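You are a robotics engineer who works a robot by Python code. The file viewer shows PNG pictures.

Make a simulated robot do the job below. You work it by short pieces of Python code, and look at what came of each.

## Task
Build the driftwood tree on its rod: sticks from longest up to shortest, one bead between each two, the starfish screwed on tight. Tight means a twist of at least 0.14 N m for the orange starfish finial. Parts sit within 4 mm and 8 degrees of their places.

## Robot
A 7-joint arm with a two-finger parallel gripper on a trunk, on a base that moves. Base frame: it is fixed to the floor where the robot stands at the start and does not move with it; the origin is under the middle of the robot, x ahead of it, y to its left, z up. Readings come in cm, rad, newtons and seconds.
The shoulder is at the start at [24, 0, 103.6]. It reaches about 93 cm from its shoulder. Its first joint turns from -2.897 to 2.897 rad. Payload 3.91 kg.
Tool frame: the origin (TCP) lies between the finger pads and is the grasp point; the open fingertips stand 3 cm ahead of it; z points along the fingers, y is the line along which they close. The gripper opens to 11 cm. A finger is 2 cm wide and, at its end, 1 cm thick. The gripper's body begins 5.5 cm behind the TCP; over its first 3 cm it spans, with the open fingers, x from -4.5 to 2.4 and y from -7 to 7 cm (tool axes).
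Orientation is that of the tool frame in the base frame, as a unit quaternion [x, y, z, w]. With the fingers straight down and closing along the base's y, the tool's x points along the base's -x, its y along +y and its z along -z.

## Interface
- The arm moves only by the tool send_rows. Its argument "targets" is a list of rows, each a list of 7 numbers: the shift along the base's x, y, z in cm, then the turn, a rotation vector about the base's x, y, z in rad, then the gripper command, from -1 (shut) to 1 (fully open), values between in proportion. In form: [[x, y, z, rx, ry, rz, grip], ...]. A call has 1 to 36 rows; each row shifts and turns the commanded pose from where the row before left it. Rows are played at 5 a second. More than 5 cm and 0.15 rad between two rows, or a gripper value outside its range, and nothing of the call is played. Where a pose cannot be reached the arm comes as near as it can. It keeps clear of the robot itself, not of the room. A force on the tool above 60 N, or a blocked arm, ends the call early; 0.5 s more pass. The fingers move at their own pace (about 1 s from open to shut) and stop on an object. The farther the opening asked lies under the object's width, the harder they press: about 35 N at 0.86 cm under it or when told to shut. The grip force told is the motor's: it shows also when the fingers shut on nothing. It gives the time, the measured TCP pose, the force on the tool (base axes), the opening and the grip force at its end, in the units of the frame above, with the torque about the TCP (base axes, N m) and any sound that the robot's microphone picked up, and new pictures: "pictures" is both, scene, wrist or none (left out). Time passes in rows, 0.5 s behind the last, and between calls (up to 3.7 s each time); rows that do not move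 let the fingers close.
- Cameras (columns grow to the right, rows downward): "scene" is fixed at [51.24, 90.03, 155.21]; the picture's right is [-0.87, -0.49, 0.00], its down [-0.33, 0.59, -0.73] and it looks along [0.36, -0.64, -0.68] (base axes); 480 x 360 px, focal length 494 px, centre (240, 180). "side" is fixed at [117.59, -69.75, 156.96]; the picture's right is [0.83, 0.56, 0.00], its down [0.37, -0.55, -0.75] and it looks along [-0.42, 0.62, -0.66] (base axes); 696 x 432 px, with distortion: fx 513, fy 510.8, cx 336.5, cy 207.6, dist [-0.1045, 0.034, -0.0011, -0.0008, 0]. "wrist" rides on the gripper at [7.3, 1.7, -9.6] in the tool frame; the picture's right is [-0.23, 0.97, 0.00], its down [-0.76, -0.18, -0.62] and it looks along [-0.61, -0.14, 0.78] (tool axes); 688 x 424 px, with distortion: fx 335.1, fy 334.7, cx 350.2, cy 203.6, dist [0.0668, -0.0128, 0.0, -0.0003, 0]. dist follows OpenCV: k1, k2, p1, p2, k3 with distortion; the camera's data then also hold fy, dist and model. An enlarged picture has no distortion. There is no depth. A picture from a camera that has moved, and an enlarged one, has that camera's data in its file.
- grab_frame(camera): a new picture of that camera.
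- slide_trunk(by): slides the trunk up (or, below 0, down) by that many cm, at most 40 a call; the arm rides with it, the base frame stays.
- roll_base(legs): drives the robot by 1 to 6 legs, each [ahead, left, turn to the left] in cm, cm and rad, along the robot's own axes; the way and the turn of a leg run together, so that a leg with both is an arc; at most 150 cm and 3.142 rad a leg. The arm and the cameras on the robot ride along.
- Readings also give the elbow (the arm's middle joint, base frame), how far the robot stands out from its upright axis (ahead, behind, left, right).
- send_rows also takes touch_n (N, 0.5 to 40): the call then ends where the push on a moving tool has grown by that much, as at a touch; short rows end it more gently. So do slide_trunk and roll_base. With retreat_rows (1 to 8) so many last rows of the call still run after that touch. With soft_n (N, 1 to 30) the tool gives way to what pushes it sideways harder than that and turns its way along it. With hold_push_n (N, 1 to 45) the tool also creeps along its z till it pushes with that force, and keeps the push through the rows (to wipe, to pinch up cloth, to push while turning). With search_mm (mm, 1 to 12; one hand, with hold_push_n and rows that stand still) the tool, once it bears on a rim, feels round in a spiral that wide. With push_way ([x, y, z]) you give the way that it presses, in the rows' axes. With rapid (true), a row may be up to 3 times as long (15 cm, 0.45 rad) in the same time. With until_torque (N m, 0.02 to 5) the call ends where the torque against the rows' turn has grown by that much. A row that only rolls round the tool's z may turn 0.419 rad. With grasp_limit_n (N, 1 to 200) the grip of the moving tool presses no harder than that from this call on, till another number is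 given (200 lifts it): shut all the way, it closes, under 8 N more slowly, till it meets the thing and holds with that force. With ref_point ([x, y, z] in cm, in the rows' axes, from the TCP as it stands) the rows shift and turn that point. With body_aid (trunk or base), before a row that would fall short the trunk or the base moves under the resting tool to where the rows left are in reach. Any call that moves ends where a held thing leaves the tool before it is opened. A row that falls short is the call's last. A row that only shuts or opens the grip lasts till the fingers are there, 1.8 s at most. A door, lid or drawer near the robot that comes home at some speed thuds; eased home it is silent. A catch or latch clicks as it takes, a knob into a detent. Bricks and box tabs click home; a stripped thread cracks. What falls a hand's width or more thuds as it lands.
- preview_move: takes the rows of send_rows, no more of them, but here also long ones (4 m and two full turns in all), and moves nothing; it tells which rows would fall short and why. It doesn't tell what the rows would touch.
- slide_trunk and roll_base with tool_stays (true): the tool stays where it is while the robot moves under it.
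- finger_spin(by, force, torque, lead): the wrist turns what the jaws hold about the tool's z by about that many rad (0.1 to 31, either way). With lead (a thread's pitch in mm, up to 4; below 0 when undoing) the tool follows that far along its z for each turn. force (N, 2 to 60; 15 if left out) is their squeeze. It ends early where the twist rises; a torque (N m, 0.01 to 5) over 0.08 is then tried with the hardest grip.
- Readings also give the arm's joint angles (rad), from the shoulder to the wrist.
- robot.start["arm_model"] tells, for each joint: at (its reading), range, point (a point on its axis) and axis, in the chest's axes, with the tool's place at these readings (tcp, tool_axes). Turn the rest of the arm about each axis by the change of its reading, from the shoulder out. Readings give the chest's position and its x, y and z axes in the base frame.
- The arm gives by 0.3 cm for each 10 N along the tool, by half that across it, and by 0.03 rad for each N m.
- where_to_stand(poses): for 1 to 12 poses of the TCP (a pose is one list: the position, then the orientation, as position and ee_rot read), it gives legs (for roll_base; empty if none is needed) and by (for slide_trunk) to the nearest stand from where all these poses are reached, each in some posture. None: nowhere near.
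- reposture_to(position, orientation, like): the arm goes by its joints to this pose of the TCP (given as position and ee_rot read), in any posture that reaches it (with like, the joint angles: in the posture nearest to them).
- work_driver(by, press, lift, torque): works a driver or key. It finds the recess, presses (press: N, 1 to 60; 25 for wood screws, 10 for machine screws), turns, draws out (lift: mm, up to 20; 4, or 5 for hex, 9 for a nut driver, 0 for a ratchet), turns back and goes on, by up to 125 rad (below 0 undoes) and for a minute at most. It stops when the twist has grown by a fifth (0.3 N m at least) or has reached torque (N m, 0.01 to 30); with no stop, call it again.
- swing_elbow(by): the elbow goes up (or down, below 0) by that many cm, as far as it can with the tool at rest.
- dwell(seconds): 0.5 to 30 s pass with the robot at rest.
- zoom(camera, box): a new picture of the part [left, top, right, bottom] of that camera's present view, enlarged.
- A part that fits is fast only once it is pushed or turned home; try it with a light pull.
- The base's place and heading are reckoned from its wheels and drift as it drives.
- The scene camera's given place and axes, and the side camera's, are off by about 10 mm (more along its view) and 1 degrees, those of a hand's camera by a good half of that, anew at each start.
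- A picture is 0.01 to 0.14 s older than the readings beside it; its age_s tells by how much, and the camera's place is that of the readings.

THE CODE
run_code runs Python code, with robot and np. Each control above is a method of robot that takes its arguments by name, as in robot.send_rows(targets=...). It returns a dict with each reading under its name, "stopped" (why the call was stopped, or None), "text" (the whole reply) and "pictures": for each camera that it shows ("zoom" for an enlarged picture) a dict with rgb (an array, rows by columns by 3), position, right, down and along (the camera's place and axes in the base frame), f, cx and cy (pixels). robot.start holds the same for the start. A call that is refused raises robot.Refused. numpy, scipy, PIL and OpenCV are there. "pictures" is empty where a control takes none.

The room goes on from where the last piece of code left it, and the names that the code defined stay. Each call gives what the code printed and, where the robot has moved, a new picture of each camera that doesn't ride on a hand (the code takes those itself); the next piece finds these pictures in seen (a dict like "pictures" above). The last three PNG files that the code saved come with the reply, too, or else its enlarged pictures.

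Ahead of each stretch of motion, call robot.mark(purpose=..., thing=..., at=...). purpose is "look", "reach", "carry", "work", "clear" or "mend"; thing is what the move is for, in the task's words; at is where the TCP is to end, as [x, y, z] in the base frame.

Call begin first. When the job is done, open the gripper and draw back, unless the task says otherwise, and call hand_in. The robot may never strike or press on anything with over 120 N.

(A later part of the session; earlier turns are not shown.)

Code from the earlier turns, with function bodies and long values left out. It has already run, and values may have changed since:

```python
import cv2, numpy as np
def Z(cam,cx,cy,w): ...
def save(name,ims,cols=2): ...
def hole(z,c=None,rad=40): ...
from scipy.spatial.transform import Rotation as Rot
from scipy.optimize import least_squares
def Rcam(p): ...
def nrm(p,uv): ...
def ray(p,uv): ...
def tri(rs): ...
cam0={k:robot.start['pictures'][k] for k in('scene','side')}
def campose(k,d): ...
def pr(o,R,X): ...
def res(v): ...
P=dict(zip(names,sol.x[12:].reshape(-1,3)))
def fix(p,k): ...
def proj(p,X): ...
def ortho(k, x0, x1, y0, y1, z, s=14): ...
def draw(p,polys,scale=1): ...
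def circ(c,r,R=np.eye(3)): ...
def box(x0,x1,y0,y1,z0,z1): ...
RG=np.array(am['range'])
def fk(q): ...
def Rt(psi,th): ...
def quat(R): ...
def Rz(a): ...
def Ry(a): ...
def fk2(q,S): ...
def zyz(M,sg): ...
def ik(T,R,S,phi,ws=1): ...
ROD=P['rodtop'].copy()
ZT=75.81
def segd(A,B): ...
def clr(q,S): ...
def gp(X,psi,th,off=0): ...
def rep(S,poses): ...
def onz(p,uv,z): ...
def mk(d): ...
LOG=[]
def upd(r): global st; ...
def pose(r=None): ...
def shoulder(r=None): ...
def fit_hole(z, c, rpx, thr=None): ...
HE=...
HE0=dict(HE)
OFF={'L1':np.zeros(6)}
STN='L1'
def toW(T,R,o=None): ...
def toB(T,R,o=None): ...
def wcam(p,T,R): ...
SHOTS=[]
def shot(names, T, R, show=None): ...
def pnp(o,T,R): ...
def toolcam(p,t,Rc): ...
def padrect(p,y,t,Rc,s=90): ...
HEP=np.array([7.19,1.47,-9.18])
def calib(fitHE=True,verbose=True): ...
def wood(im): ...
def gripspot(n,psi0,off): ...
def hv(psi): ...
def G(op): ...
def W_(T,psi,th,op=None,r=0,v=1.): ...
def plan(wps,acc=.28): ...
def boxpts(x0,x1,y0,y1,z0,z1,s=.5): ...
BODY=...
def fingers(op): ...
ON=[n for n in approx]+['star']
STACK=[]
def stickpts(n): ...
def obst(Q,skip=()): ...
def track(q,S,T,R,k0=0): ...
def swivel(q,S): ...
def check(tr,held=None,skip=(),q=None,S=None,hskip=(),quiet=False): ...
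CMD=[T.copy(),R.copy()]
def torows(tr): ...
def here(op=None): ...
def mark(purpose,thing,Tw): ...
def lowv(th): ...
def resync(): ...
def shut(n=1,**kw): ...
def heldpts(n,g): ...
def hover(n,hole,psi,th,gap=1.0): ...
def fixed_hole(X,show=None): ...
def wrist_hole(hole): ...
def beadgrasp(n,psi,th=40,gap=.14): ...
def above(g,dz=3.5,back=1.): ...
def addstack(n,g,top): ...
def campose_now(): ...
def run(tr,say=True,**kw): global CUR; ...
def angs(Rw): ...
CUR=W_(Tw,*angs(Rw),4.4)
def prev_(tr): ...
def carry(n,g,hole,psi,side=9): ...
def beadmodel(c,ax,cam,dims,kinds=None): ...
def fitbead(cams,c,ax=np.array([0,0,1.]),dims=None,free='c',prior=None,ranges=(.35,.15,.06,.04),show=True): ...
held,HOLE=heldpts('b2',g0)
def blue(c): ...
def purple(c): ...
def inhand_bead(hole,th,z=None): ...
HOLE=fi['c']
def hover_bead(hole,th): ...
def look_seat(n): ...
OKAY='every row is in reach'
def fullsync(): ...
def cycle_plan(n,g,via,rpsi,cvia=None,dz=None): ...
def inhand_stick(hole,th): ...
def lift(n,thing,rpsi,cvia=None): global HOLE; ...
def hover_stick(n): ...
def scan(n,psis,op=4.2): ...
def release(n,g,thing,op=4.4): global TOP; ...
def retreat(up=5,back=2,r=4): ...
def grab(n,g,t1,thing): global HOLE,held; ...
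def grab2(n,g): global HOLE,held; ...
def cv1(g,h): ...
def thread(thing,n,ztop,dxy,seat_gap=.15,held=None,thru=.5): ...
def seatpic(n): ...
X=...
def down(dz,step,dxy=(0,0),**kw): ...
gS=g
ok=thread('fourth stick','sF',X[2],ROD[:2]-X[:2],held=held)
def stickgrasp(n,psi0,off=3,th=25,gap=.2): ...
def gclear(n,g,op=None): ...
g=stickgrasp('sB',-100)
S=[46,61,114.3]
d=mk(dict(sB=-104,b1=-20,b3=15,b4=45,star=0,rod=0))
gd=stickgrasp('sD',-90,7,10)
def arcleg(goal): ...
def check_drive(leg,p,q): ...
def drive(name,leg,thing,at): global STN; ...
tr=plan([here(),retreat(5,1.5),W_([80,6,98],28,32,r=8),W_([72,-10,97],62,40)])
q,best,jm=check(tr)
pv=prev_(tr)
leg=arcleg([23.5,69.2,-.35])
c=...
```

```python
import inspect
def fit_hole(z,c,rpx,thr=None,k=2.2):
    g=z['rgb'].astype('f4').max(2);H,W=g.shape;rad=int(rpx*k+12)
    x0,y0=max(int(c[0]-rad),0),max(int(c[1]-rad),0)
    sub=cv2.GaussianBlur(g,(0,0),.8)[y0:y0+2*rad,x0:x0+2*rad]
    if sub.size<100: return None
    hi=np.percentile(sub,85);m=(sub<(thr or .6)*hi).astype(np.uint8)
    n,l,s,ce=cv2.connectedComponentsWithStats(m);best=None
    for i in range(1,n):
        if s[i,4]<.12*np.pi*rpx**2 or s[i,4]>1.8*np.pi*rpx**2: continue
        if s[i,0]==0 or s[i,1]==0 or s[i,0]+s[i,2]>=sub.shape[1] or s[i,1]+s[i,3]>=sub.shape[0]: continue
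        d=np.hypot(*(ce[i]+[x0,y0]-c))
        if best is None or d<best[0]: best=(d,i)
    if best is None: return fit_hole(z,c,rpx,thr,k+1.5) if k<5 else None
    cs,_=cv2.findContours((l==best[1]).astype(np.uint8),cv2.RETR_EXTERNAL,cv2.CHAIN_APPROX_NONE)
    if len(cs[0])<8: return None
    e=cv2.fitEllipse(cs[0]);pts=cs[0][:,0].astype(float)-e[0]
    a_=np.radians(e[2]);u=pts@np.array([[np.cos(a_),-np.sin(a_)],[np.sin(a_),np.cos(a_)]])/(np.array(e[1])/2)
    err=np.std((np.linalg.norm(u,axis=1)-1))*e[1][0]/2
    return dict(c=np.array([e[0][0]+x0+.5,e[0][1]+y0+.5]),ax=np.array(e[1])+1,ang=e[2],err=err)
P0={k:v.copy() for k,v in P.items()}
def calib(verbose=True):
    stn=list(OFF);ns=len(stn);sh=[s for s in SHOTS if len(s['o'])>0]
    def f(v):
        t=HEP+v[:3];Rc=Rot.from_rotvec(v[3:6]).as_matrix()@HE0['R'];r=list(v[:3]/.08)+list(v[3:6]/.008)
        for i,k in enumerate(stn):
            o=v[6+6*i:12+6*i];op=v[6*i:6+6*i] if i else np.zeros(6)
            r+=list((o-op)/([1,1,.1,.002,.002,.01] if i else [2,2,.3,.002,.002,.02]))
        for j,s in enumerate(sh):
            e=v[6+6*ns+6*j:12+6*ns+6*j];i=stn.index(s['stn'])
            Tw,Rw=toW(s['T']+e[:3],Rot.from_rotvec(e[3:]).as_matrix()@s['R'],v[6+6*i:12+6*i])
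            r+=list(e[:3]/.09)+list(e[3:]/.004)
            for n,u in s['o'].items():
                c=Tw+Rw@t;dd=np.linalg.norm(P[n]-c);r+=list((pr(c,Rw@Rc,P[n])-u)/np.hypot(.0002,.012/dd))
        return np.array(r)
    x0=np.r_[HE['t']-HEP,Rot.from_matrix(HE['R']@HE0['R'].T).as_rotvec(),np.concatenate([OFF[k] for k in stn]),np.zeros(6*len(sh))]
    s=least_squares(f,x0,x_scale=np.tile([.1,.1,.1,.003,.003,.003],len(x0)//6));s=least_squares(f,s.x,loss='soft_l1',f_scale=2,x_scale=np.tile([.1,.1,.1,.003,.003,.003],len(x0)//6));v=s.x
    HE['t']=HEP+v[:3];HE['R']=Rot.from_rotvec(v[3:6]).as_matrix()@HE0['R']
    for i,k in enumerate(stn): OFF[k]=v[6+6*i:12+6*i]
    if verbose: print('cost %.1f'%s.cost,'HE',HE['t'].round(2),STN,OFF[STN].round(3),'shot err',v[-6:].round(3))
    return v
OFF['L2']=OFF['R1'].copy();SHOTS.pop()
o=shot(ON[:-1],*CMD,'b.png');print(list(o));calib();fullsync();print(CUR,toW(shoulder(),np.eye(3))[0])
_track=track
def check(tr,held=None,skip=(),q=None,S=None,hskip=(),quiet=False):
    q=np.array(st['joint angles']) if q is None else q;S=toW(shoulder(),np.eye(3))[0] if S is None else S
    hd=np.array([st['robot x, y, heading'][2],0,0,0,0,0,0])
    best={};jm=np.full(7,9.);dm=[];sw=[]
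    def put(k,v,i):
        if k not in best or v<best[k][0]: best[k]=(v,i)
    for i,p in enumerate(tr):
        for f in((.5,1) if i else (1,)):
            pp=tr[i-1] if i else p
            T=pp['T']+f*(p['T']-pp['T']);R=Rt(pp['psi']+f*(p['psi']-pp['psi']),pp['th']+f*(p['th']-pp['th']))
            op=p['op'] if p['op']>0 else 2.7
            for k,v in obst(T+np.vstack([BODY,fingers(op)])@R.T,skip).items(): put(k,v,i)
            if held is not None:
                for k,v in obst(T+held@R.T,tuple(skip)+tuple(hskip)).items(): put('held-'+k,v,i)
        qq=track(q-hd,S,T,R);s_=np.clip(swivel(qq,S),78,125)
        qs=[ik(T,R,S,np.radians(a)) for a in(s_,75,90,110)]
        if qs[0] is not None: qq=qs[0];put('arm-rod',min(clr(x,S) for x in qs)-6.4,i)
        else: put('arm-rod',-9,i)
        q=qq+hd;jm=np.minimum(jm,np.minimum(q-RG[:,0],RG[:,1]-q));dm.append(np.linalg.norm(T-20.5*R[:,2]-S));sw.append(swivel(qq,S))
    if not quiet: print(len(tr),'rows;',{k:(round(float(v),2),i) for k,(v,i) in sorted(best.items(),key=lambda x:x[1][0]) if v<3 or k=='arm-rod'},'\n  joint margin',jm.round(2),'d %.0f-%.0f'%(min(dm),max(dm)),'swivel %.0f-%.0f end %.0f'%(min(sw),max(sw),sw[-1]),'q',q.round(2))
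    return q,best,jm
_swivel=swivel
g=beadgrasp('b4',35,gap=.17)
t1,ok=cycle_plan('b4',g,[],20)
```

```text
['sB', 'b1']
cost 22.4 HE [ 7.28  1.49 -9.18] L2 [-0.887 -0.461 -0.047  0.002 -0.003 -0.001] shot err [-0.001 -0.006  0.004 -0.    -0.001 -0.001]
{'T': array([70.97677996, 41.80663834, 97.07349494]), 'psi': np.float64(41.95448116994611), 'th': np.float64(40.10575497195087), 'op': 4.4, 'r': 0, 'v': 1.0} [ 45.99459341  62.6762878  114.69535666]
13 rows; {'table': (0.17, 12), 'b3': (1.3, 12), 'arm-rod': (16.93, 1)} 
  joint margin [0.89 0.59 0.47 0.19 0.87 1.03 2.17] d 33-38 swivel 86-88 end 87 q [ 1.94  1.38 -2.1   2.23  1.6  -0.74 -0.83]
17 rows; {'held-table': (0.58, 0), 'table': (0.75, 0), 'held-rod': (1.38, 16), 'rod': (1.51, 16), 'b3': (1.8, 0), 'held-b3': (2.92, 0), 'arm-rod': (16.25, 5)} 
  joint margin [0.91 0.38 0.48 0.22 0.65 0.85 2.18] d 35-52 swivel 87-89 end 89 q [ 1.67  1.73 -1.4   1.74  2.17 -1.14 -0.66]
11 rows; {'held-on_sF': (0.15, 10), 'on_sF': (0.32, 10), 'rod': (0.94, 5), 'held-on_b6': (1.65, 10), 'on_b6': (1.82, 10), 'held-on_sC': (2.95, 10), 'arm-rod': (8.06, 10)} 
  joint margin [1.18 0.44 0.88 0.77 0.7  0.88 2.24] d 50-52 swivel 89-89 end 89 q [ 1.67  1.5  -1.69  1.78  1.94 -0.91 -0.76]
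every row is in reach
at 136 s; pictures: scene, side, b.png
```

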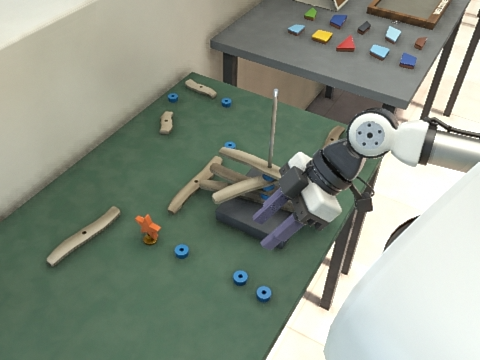

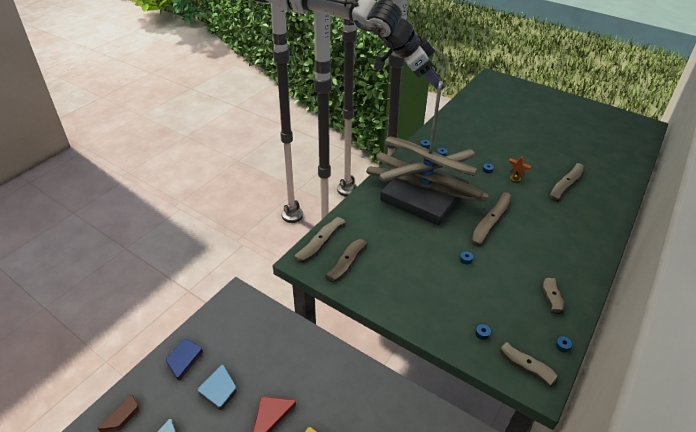

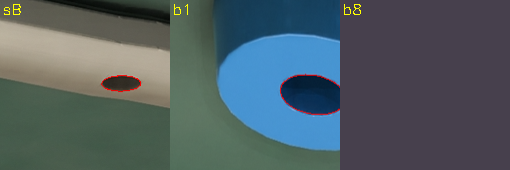

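```python
def calib(verbose=True):
    stn=list(OFF);ns=len(stn);sh=[s for s in SHOTS if len(s['o'])>0]
    def f(v):
        t=HEP+v[:3];Rc=Rot.from_rotvec(v[3:6]).as_matrix()@HE0['R'];r=list(v[:3]/.08)+list(v[3:6]/.008)
        for i,k in enumerate(stn):
            o=v[6+6*i:12+6*i];op=v[6*i:6+6*i]*[1,1,1,0,0,1] if i else np.zeros(6)
            r+=list((o-op)/([1,1,.1,.0006,.0006,.01] if i else [2,2,.3,.0006,.0006,.02]))
        for j,s in enumerate(sh):
            e=v[6+6*ns+6*j:12+6*ns+6*j];i=stn.index(s['stn'])
            Tw,Rw=toW(s['T']+e[:3],Rot.from_rotvec(e[3:]).as_matrix()@s['R'],v[6+6*i:12+6*i])
            r+=list(e[:3]/.09)+list(e[3:]/.005)
            for n,u in s['o'].items():
                c=Tw+Rw@t;dd=np.linalg.norm(P[n]-c);r+=list((pr(c,Rw@Rc,P[n])-u)/np.hypot(.0002,.012/dd))
        return np.array(r)
    x0=np.r_[HE['t']-HEP,Rot.from_matrix(HE['R']@HE0['R'].T).as_rotvec(),np.concatenate([OFF[k] for k in stn]),np.zeros(6*len(sh))]
    xs=np.tile([.1,.1,.1,.003,.003,.003],len(x0)//6)
    s=least_squares(f,x0,x_scale=xs);s=least_squares(f,s.x,loss='soft_l1',f_scale=2,x_scale=xs);v=s.x
    HE['t']=HEP+v[:3];HE['R']=Rot.from_rotvec(v[3:6]).as_matrix()@HE0['R']
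    for i,k in enumerate(stn): OFF[k]=v[6+6*i:12+6*i]
    if verbose: print('cost %.1f'%s.cost,'HE',HE['t'].round(2),STN,OFF[STN].round(3),'shot err',v[-6:].round(3))
    return v
calib();fullsync()
t1,ok=cycle_plan('b4',g,[],5)
if ok: ok=grab('b4',g,t1,'fourth bead')
if ok: ok=lift('b4','fourth bead',5)
if ok: f,fi,ims,ax=hover_bead(HOLE,40);save('a.png',ims)
```

```text
cost 22.1 HE [ 7.28  1.49 -9.18] L2 [-0.887 -0.455 -0.072  0.    -0.    -0.001] shot err [-0.001 -0.006  0.014  0.    -0.003 -0.001]
13 rows; {'table': (0.17, 12), 'b3': (1.3, 12), 'arm-rod': (16.91, 1)} 
  joint margin [0.89 0.59 0.47 0.19 0.87 1.03 2.16] d 33-38 swivel 86-88 end 87 q [ 1.94  1.38 -2.1   2.23  1.6  -0.74 -0.83]
17 rows; {'held-table': (0.59, 0), 'table': (0.76, 0), 'held-rod': (1.38, 16), 'rod': (1.51, 16), 'b3': (1.8, 0), 'held-b3': (2.92, 0), 'arm-rod': (17.14, 5)} 
  joint margin [0.9  0.3  0.48 0.21 0.77 1.01 2.17] d 34-49 swivel 83-87 end 84 q [ 1.73  1.81 -1.42  1.87  2.05 -0.97 -0.32]
11 rows; {'held-on_sF': (0.15, 10), 'on_sF': (0.32, 10), 'rod': (0.94, 5), 'held-on_b6': (1.65, 10), 'on_b6': (1.82, 10), 'held-on_sC': (2.95, 10), 'arm-rod': (8.06, 10)} 
  joint margin [1.13 0.37 0.8  0.63 0.83 1.05 2.65] d 47-48 swivel 82-84 end 82 q [ 1.71  1.6  -1.77  1.91  1.76 -0.71 -0.35]
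every row is in reach
t 138.3 W [69.49 40.14 82.55] cam-cmd [-0.23 -0.2   0.13] [ 0.01  -0.006 -0.009] F [-0.5, -0.3, -1.4] M [0.02, -0.01, -0.04] open 4.41 0.2 swivel 88 [ 2.    1.41 -2.02  2.28  1.68 -0.8  -0.85] []
['b3', 'b4']
cost 22.6 HE [ 7.28  1.49 -9.18] L2 [-0.952 -0.489 -0.015  0.    -0.    -0.002] shot err [-0.01  -0.014  0.033 -0.    -0.002 -0.001]
bead fit [ 0.043  0.042 -0.063] [246] 0.66
t 140.3 W [70.28 40.65 78.99] cam-cmd [-0.29 -0.29  0.13] [ 0.007  0.    -0.01 ] F [0.1, 0.2, -0.1] M [0.02, -0.03, 0.04] open 2.43 34.9 swivel 87 [ 1.95  1.38 -2.09  2.23  1.61 -0.74 -0.84] []
in hand [ 0.121 -0.033  2.196] off(h,l,up) [ 0.069 -0.033  0.051] axis [ 0.009 -0.001  1.   ] [182] 0.55
t 144.1 W [ 79.53  21.65 111.37] cam-cmd [-0.3  -0.35  0.32] [ 0.003 -0.004 -0.005] F [0.5, 0.7, -0.3] M [-0.07, -0.01, 0.0] open 2.43 34.4 swivel 84 [ 1.74  1.8  -1.42  1.88  2.05 -0.96 -0.32] []
in hand [ 0.149 -0.027  2.152] off(h,l,up) [-0.05   0.006  0.015] axis [ 0.011 -0.001  1.   ] [196] 0.55
fixed cams: top-rod [ 0.092 -0.083  2.49 ] bottom-rod [ 0.078 -0.084  1.19 ] [41, 58] 0.34 | by reckoning [-5.000e-02  2.000e-03  2.315e+00]
at 144 s; pictures: scene, side, a.png
```

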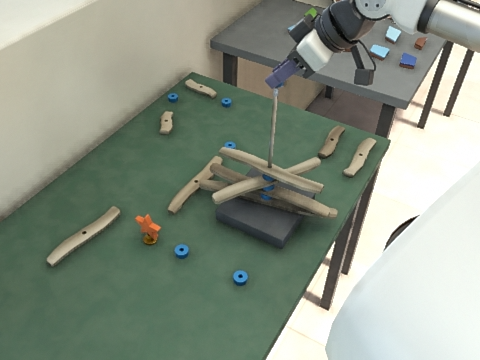

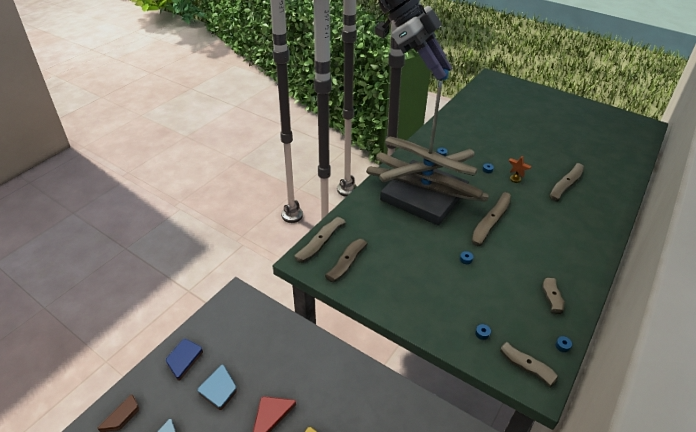

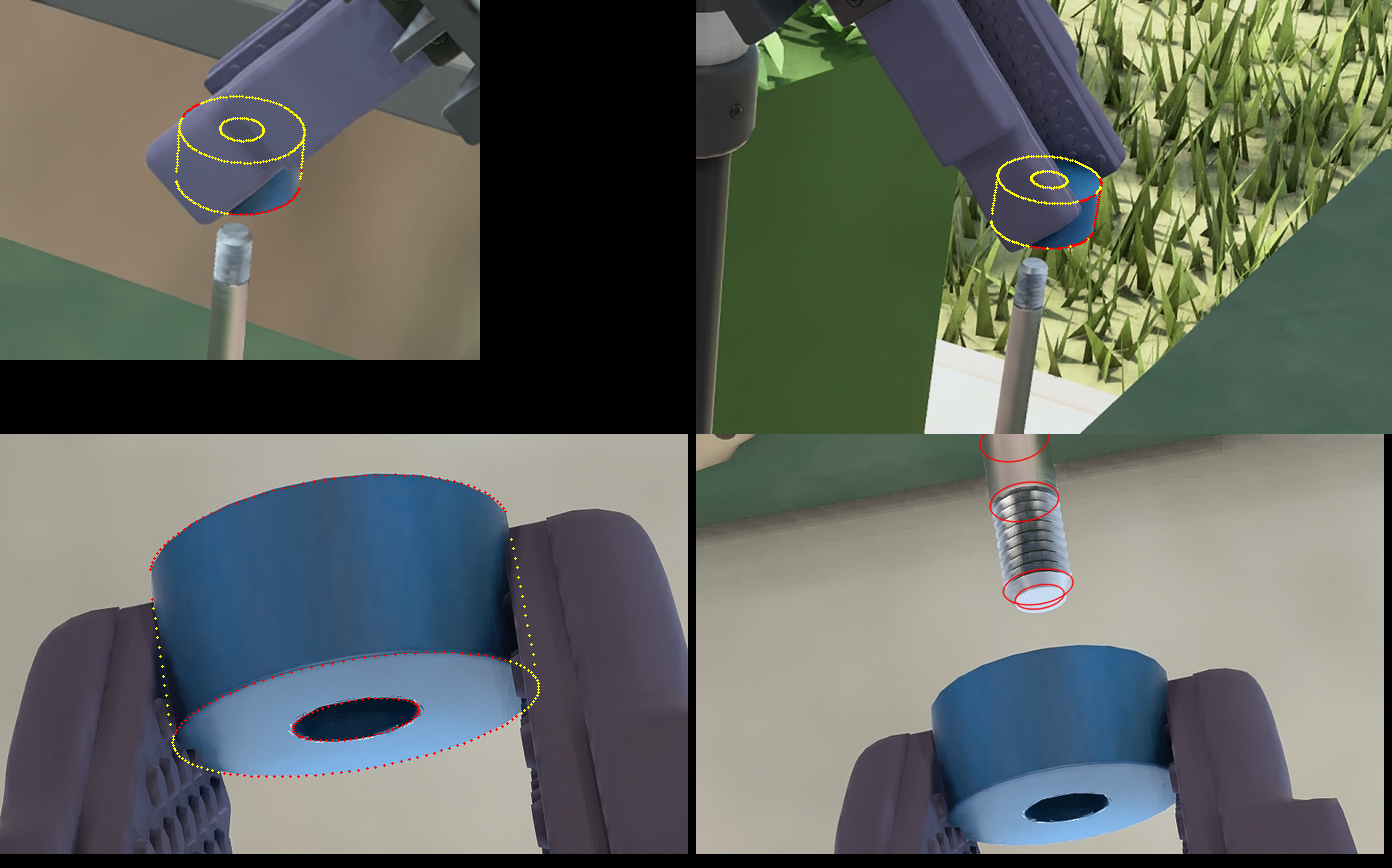

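```python
gS=g
ok=thread('fourth bead','b4',f['c'][2],ROD[:2]-(f['c']-.65*ax)[:2],held=held);print(ok)
if ok:
    seatpic('b4');release('b4',gS,'fourth bead')
    g=stickgrasp('sD',-90,6,8);g['op']=4.7;print(g)
    def cvD(g,h): return [W_(g['T']+[1.3,0,1.8],g['psi'],g['th'],r=1.5,v=.6),W_(g['T']+[1.5,0,14],g['psi'],g['th'],r=8),W_(h['T']+[11,6,4],h['psi']-25,h['th'],r=8)]
    viaD=[W_(CUR['T']+[0,0,3.5]-4.5*hv(5),3,36,r=3),W_([78,35,98],-25,26,r=7),W_([98,32,96],-82,10,4.7,r=7)]
    t1,ok=cycle_plan('sD',g,viaD,-25,cvD)
```

```text
t 146.2 W [ 79.46  21.81 108.15] cam-cmd [-0.29 -0.28  0.09] [ 0.003 -0.003 -0.007] F [0.4, -0.7, 0.6] M [0.04, 0.02, 0.03] open 2.43 35.3 swivel 84 [ 1.75  1.76 -1.47  1.91  2.   -0.92 -0.32] []
t 148.5 W [79.3  21.88 92.  ] cam-cmd [-0.45 -0.21  0.05] [ 0.004 -0.005 -0.008] F [0.0, 0.6, 0.0] M [0.0, 0.04, 0.0] open 2.43 34.9 swivel 83 [ 1.72  1.58 -1.77  1.92  1.74 -0.7  -0.35] []
True
{'T': array([98.74633992, 29.62071731, 79.11997731]), 'psi': np.float64(-88.0), 'th': 8, 'op': 4.7, 'r': 0, 'v': 1.0}
29 rows; {'table': (0.2, 28), 'on_sF': (0.68, 0), 'on_b4': (0.74, 0), 'rod': (1.5, 0), 'on_sA': (1.93, 28), 'on_b6': (2.11, 0), 'star': (2.77, 28), 'arm-rod': (3.55, 28)} 
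  joint margin [1.05 0.39 0.72 0.23 1.09 0.54 1.26] d 35-63 swivel 78-82 end 81 q [ 0.8   1.46 -1.84  1.25  1.4  -1.29  1.7 ]
20 rows; {'held-table': (0.47, 0), 'table': (0.67, 0), 'held-rod': (1.44, 19), 'held-on_sA': (1.58, 0), 'held-on_sE': (2.16, 0), 'on_sA': (2.48, 0), 'arm-rod': (3.62, 0)} 
  joint margin [1.31 0.28 0.73 0.68 1.04 0.3  1.3 ] d 48-63 swivel 81-92 end 92 q [ 1.55  1.74 -1.26  1.89  1.77 -1.68  0.48]
11 rows; {'held-on_b4': (0.17, 10), 'held-on_sF': (1.44, 10), 'on_sF': (1.64, 10), 'rod': (2.29, 5), 'held-on_b6': (2.95, 10), 'arm-rod': (5.19, 10)} 
  joint margin [1.28 0.43 1.   0.57 1.1  0.33 2.5 ] d 45-48 swivel 92-92 end 92 q [ 1.58  1.52 -1.57  1.99  1.46 -1.47  0.5 ]
every row is in reach
at 150 s; pictures: scene, side, a.png, b.png
```

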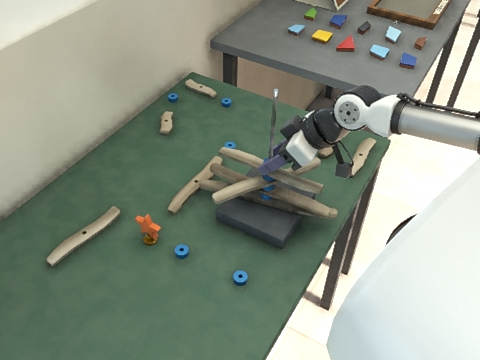

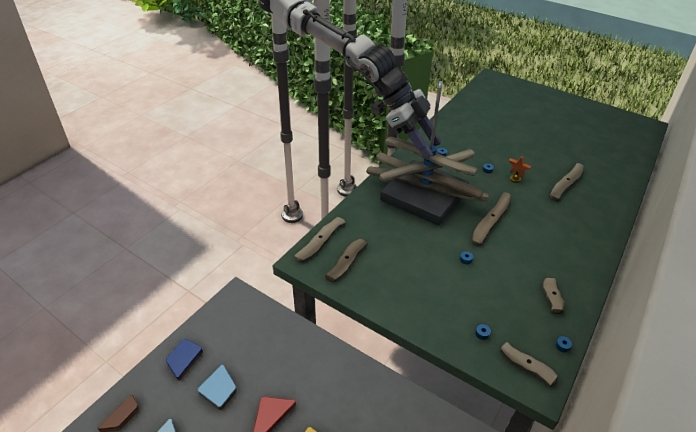

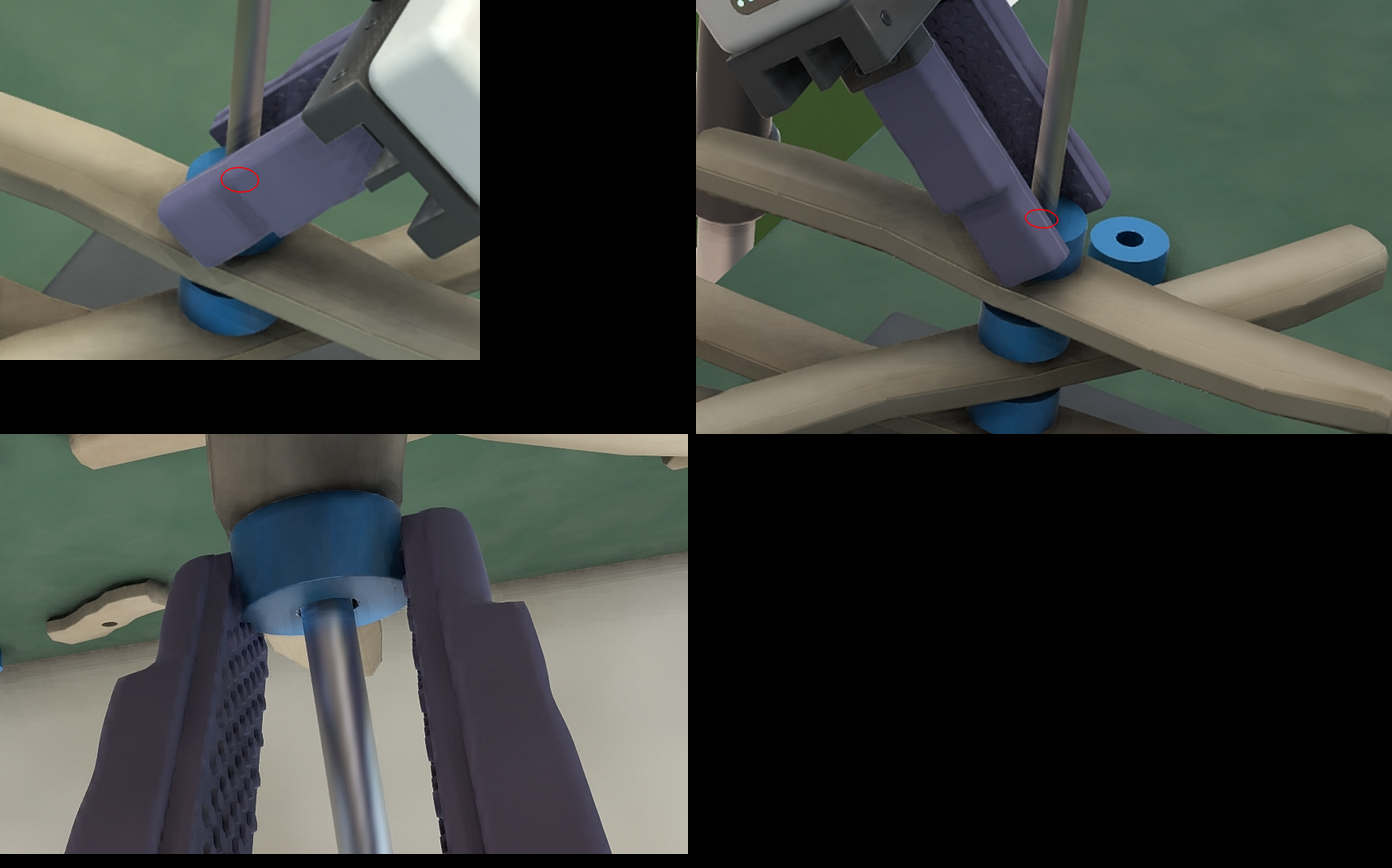

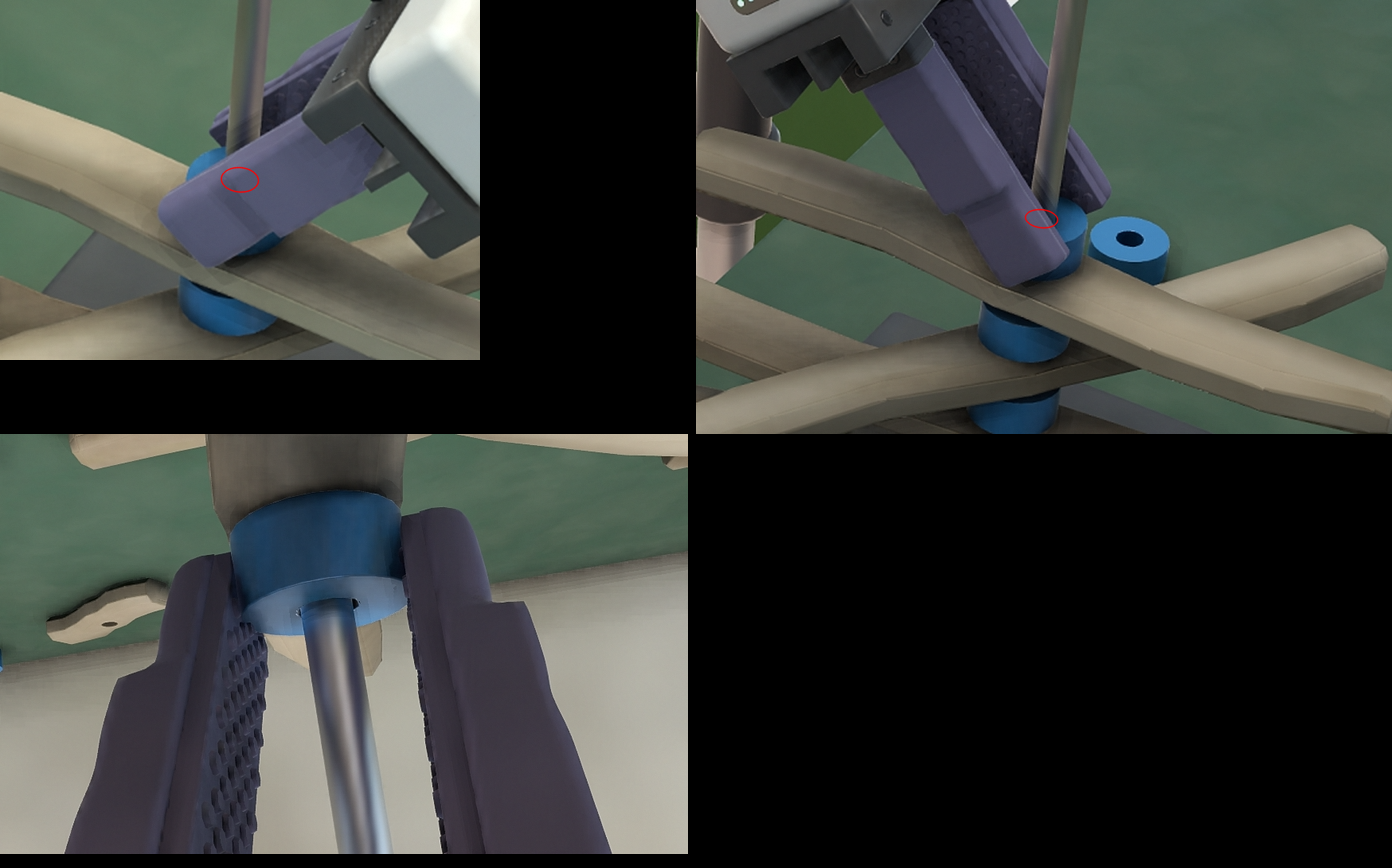

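```python
ok=grab('sD',g,t1,'fifth stick')
if ok:
    save('b.png',[Z('scene',215,170,200),Z('side',480,160,220)])
    ok=lift('sD','fifth stick',-25,cvD)
if ok: X=hover_stick('sD')
```

```text
t 154.6 W [98.41 30.6  83.74] cam-cmd [-0.3  -0.02  0.12] [-0.01   0.001 -0.002] F [0.4, 0.3, 0.5] M [-0.02, 0.01, -0.01] open 4.73 0.0 swivel 75 [ 0.8   1.59 -1.88  1.35  1.5  -1.3   1.76] []
['sD']
cost 23.2 HE [ 7.28  1.52 -9.19] L2 [-0.888 -0.533 -0.026  0.    -0.    -0.002] shot err [ 0.052 -0.024  0.02  -0.001 -0.001  0.001]
t 156.9 W [98.35 29.63 79.25] cam-cmd [-0.35 -0.01  0.15] [-0.012  0.001 -0.011] F [-0.2, 1.0, -0.4] M [-0.03, 0.0, 0.02] open 2.54 34.7 swivel 74 [ 0.78  1.53 -1.93  1.28  1.48 -1.24  1.74] []
in hand [-6.071 -0.548  2.673] off(h,l,up) [ 0.005 -0.008  0.   ] ellipse [ 56.7 104.1] 85.2 0.26
t 161.2 W [ 75.14  25.06 111.38] cam-cmd [-0.46 -0.22  0.09] [-0.001 -0.003 -0.014] F [-0.1, 1.1, -0.6] M [-0.02, 0.0, -0.01] open 2.54 34.8 swivel 89 [ 1.57  1.79 -1.28  1.89  1.81 -1.63  0.48] []
in hand [-6.073 -0.551  2.673] off(h,l,up) [ 0.002 -0.003 -0.   ] ellipse [ 56.4 103.9] 85.4 0.26
fixed cams [np.True_, np.True_] top-rod [ 0.081 -0.115  2.55 ] [0.014 0.014] | by reckoning [ 1.0e-03 -4.0e-03  2.5e+00]
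at 161 s; pictures: scene, side, b.png, a.png
```

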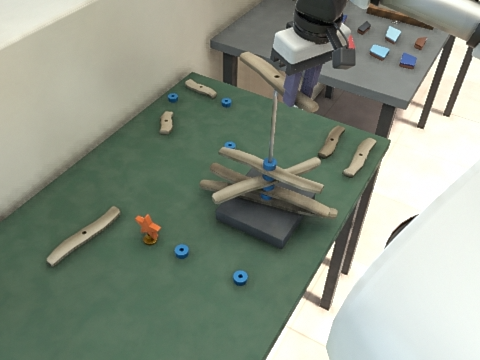

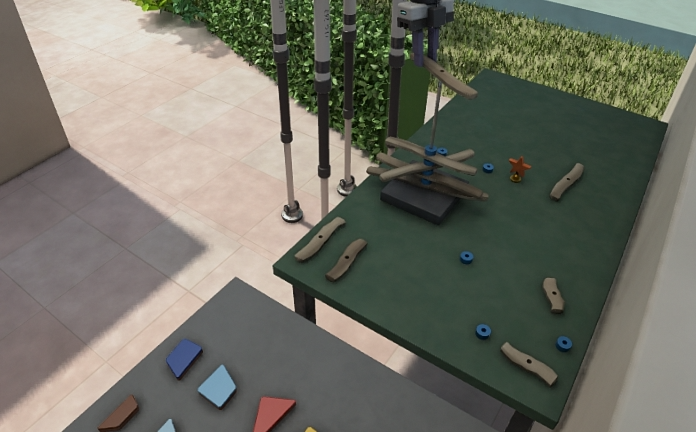

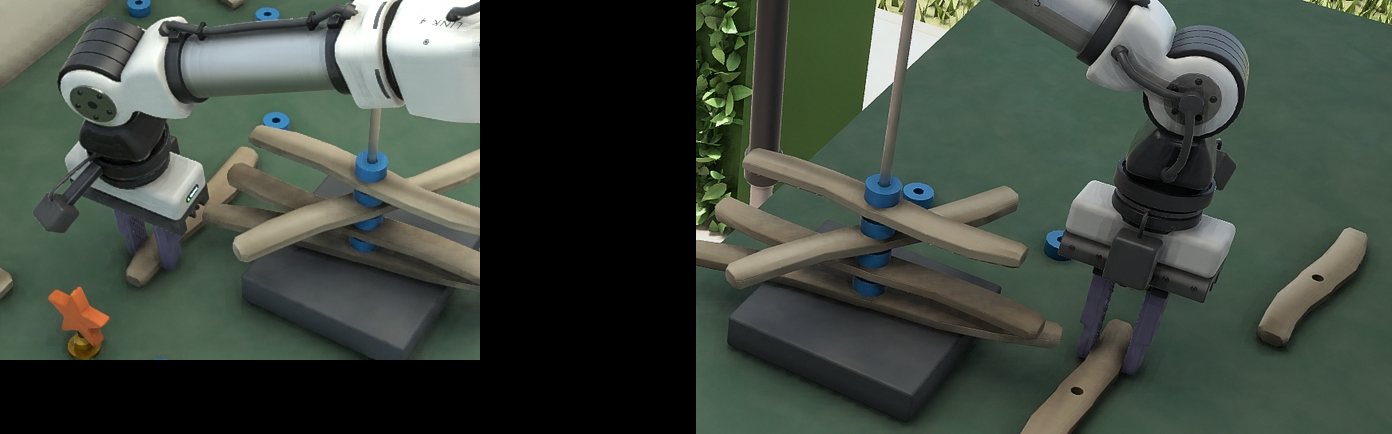

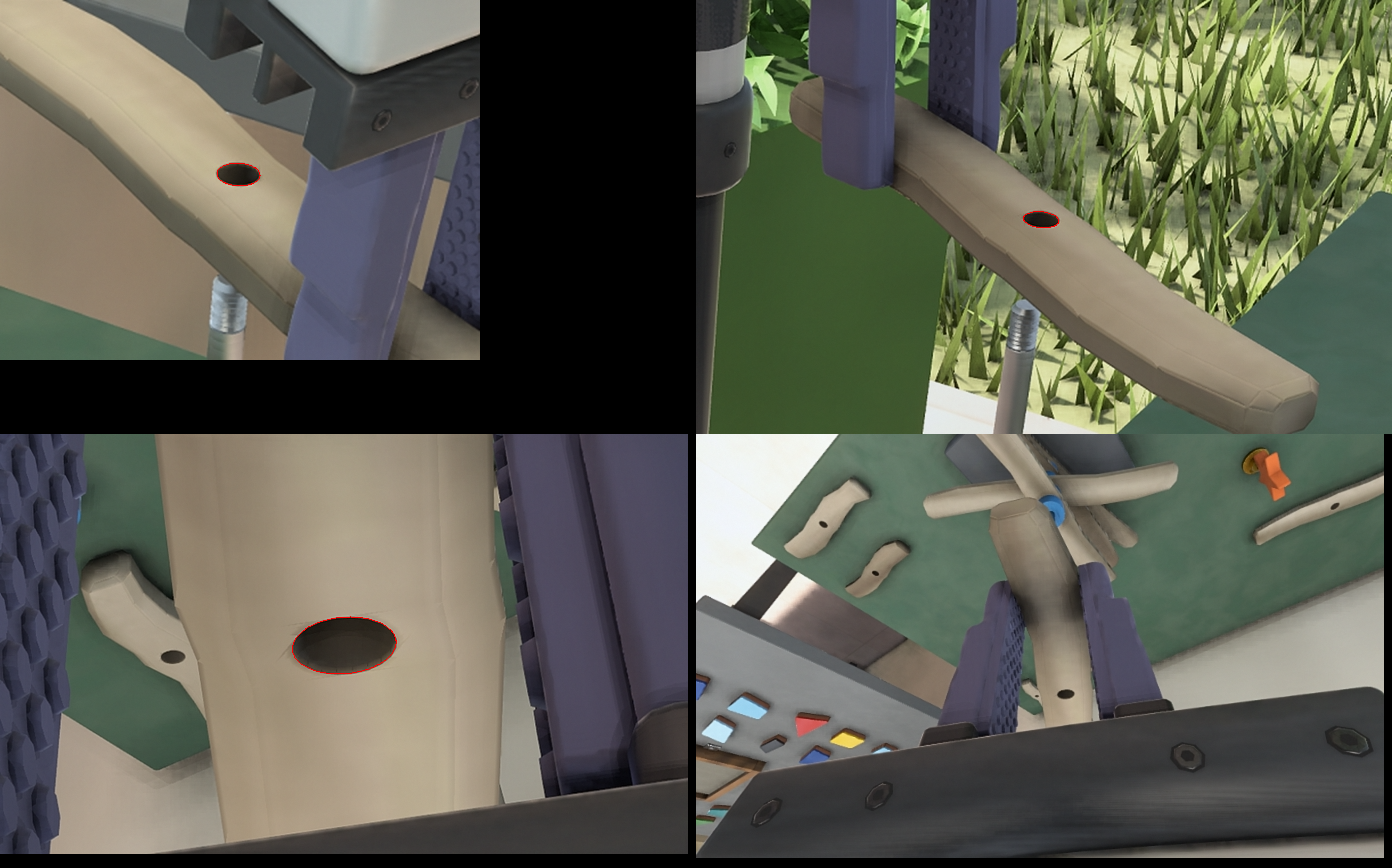

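```python
gS=g
ok=thread('fifth stick','sD',X[2],ROD[:2]-X[:2],held=held);print(ok)
if ok:
    seatpic('sD');release('sD',gS,'fifth stick')
    g=beadgrasp('b1',-30,gap=.15)
    t1,ok=cycle_plan('b1',g,[retreat(5,.5),W_([86,41,94],-30,33,r=8)],-15)
if ok: ok=grab('b1',g,t1,'fifth bead')
if ok: ok=lift('b1','fifth bead',-15)
if ok: f,fi,ims,ax=hover_bead(HOLE,40);save('a.png',ims)
```

```text
STOPPED stopped in row 8: the force on the tool changed by as much as was asked; the commanded pos
t 163.3 W [ 75.07  25.25 109.16] cam-cmd [-0.45 -0.15  0.  ] [-0.001 -0.004 -0.013] F [0.0, 0.0, -0.6] M [0.0, 0.02, -0.01] open 2.54 35.3 swivel 89 [ 1.58  1.76 -1.31  1.92  1.77 -1.61  0.48] []
False
at 163 s; pictures: scene, side
```

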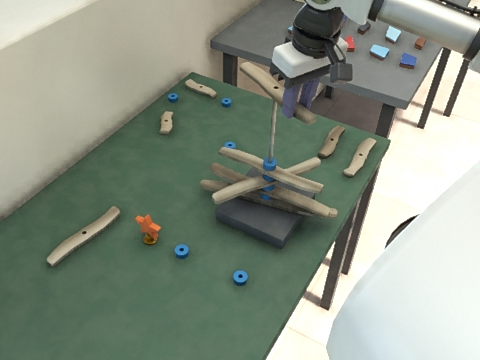

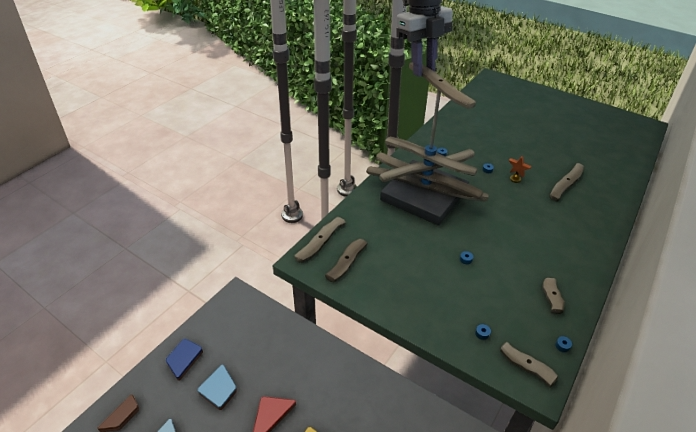

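```python
X=hover_stick('sD')
```

```text
in hand [-6.178 -0.579  2.688] off(h,l,up) [ 0.108 -0.031 -0.   ] ellipse [ 56.6 104.6] 85.5 0.31
fixed cams [np.True_, np.True_] top-rod [ 0.039 -0.067  0.361] [0.015 0.015] | by reckoning [0.004 0.042 0.366]
at 163 s; pictures: a.png
```

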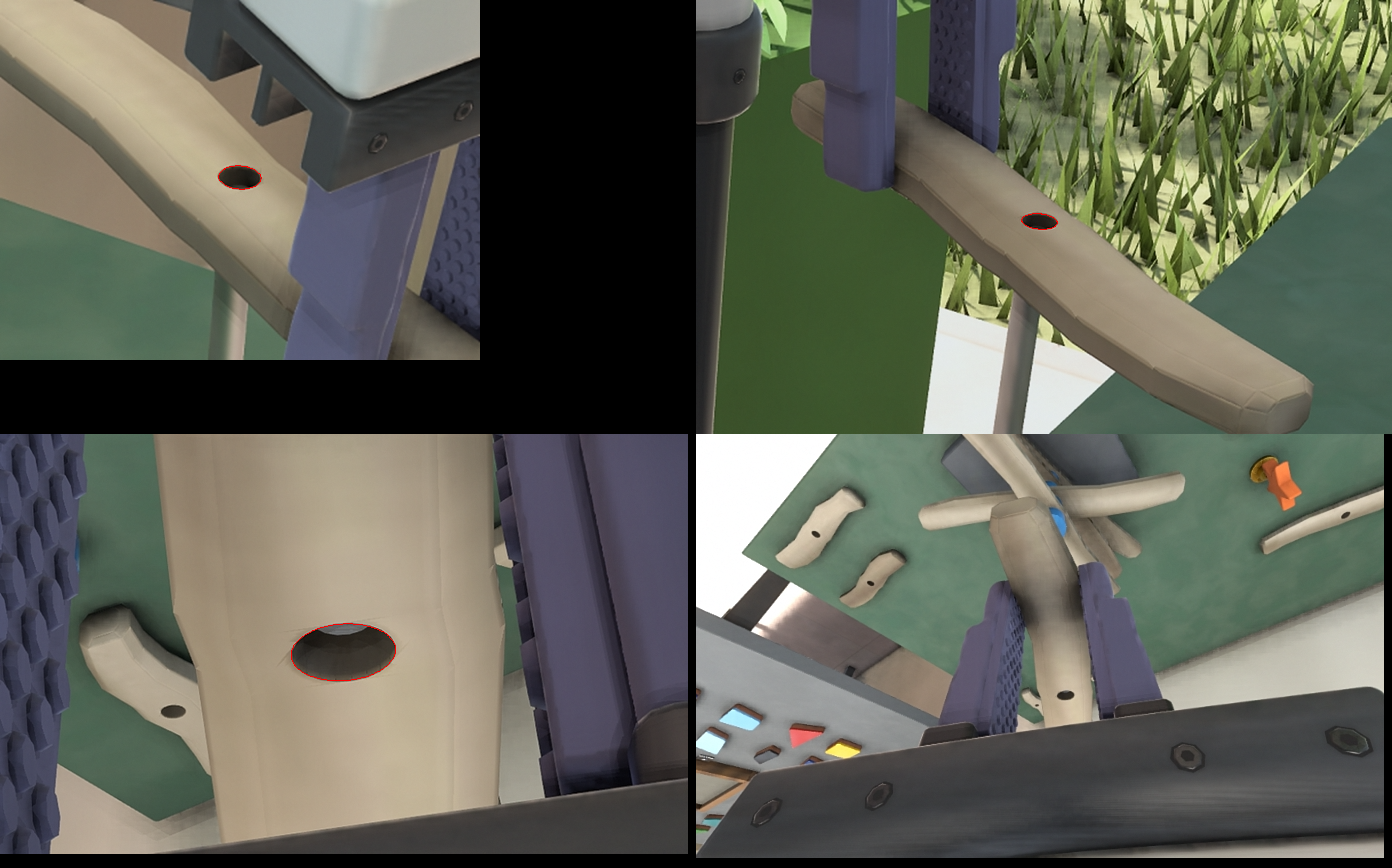

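```python
ok=thread('fifth stick','sD',X[2]-.05,.85*(ROD[:2]-X[:2]),held=held,thru=.6);print(ok)
if ok:
    seatpic('sD');release('sD',gS,'fifth stick')
    g=beadgrasp('b1',-30,gap=.15)
    t1,ok=cycle_plan('b1',g,[retreat(5,.5),W_([86,41,94],-30,33,r=8)],-15)
if ok: ok=grab('b1',g,t1,'fifth bead')
if ok: ok=lift('b1','fifth bead',-15)
if ok: f,fi,ims,ax=hover_bead(HOLE,40);save('a.png',ims)
```

```text
STOPPED stopped in row 4: the force on the tool changed by as much as was asked; the commanded pos
t 164.5 W [ 75.13  25.22 109.  ] cam-cmd [-0.36 -0.22 -0.  ] [-0.001 -0.012 -0.007] F [0.0, 0.3, -0.7] M [0.0, 0.01, 0.0] open 2.54 34.9 swivel 90 [ 1.58  1.75 -1.31  1.93  1.76 -1.61  0.48] []
False
at 165 s; pictures: scene, side
```

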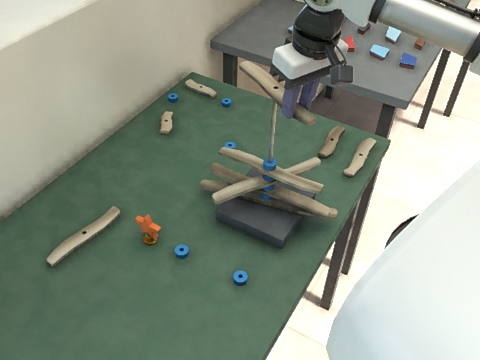

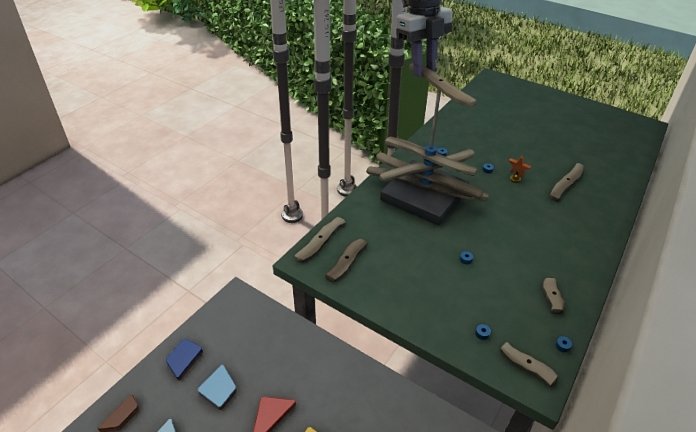

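```python
print(LOG[-1]['text'])
X=hover_stick('sD')
def stick_pose(n,X,z=None):
    ims=[]
    for k,wd in(('scene',150),('side',190)):
        z=fix(Z(k,*proj(fix(cam0[k],k),X),wd),k);xy=stickpts(n)@Rz(np.radians(CUR['psi']-gS['psi']))[:2,:2].T+X[:2]
        ims.append(draw(z,[np.c_[np.vstack([xy,xy[:1]]),np.full(len(xy)+1,X[2]-.75)]],1.45 if k=='scene' else 1))
    return ims
save('b.png',stick_pose('sD',X))
```

```text
clock: 164.5
position: [76.06, 25.87, 109.07]
ee_rot: [0.219, 0.973, -0.015, 0.075]
contact_force: [0.0, 0.3, -0.7]
ft_torque: [0.0, 0.01, 0.0]
opening: 2.54
gripper_force: 34.9
joint angles: [1.581, 1.751, -1.311, 1.93, 1.765, -1.607, 0.483]
elbow: [37.82, 28.87, 122.1]
joints allow a turn about the tool's z of: [2.443, -3.491]
trunk travel left (down, up): [-66.4, 1.8]
robot x, y, heading: [24.41, 71.23, -0.345]
stands out: [67.7, 34.0, 34.0, 42.1]
chest position: [37.45, 66.34, 114.96]
chest axes: [[0.9401, -0.341, 0.0001], [0.341, 0.9401, 0.0], [-0.0001, 0.0, 1.0]]
stopped in row 4: the force on the tool changed by as much as was asked; the commanded pose now lies on the row's line, as far along as the tool got
in hand [-6.33  -0.619  2.709] off(h,l,up) [ 0.261 -0.07   0.   ] ellipse [ 58.6 105.1] 85.5 0.28
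fixed cams [np.True_, np.True_] top-rod [0.045 0.008 0.379] [0.016 0.016] | by reckoning [ 0.103 -0.02   0.211]
at 165 s; pictures: a.png, b.png
```

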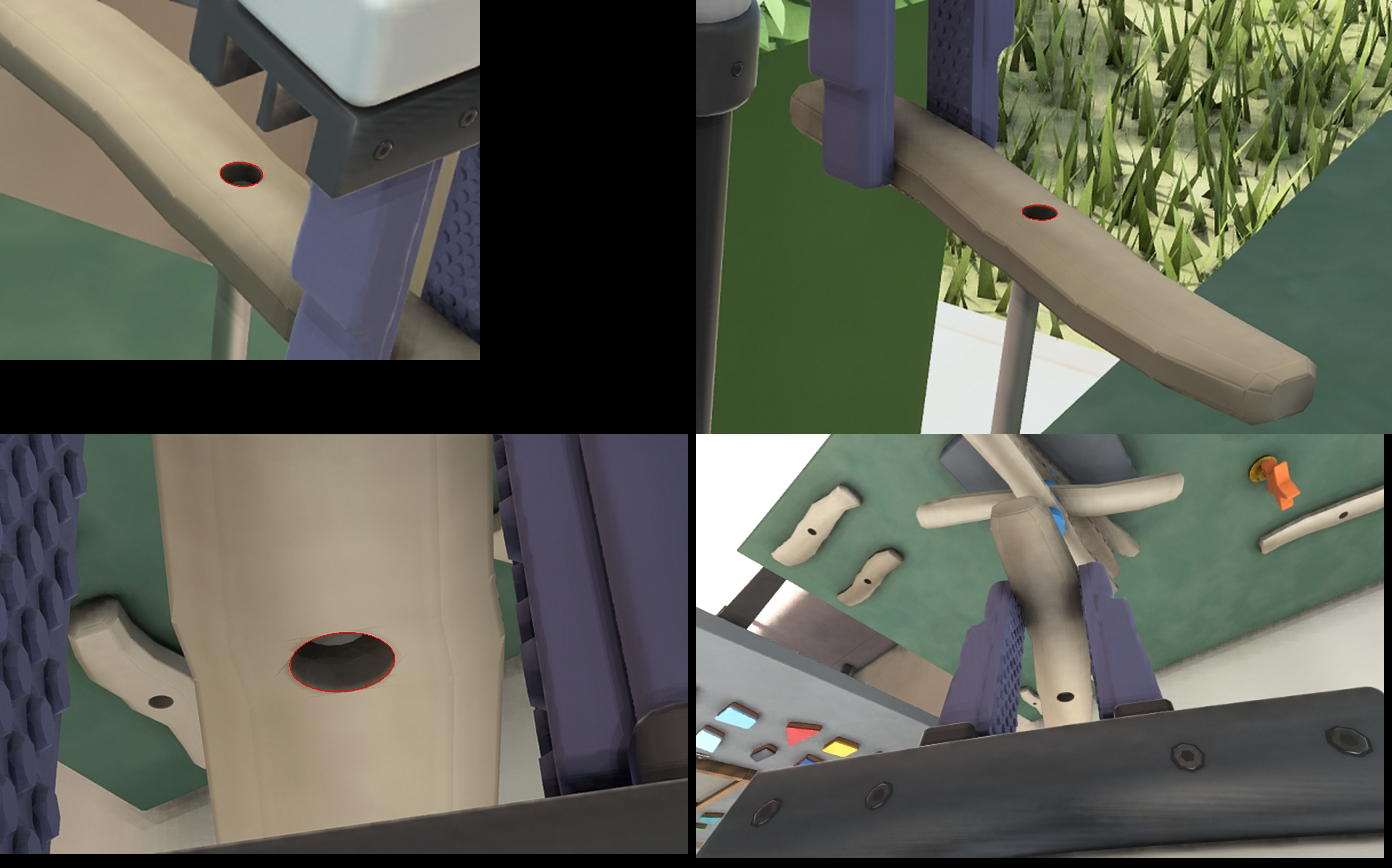

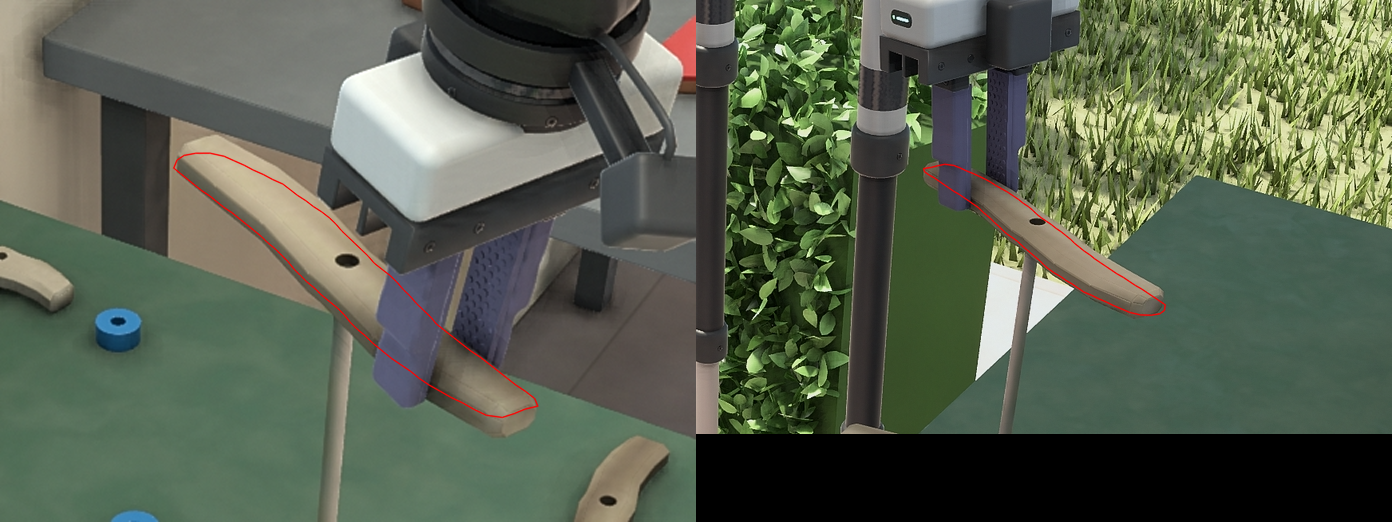

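```python
def turn_about(X,dth,shift):
    R1=Rt(CUR['psi'],CUR['th']);R2=Rt(CUR['psi'],CUR['th']+dth);Tw=CUR['T']
    return W_(X+R2@R1.T@(Tw-X)+shift,CUR['psi'],CUR['th']+dth,CUR['op'])
p=turn_about(X-[0,0,.75],-1.4,np.array([-.07,0,.15]))
mark('mend','fifth stick',p['T']);run([p])
X=hover_stick('sD')
```

```text
t 165.0 W [ 75.01  25.31 109.44] cam-cmd [-0.47 -0.1   0.12] [-0.006 -0.009 -0.01 ] F [-0.5, -0.2, 0.9] M [-0.03, 0.02, -0.03] open 2.54 35.0 swivel 89 [ 1.57  1.76 -1.31  1.91  1.78 -1.63  0.48] []
in hand [-6.318 -0.617  2.701] off(h,l,up) [ 0.248 -0.069  0.   ] ellipse [ 59.  104.9] 85.5 0.27
fixed cams [np.True_, np.True_] top-rod [0.037 0.072 0.53 ] [0.016 0.016] | by reckoning [ 0.035 -0.019  0.365]
at 165 s; pictures: scene, side, a.png
```

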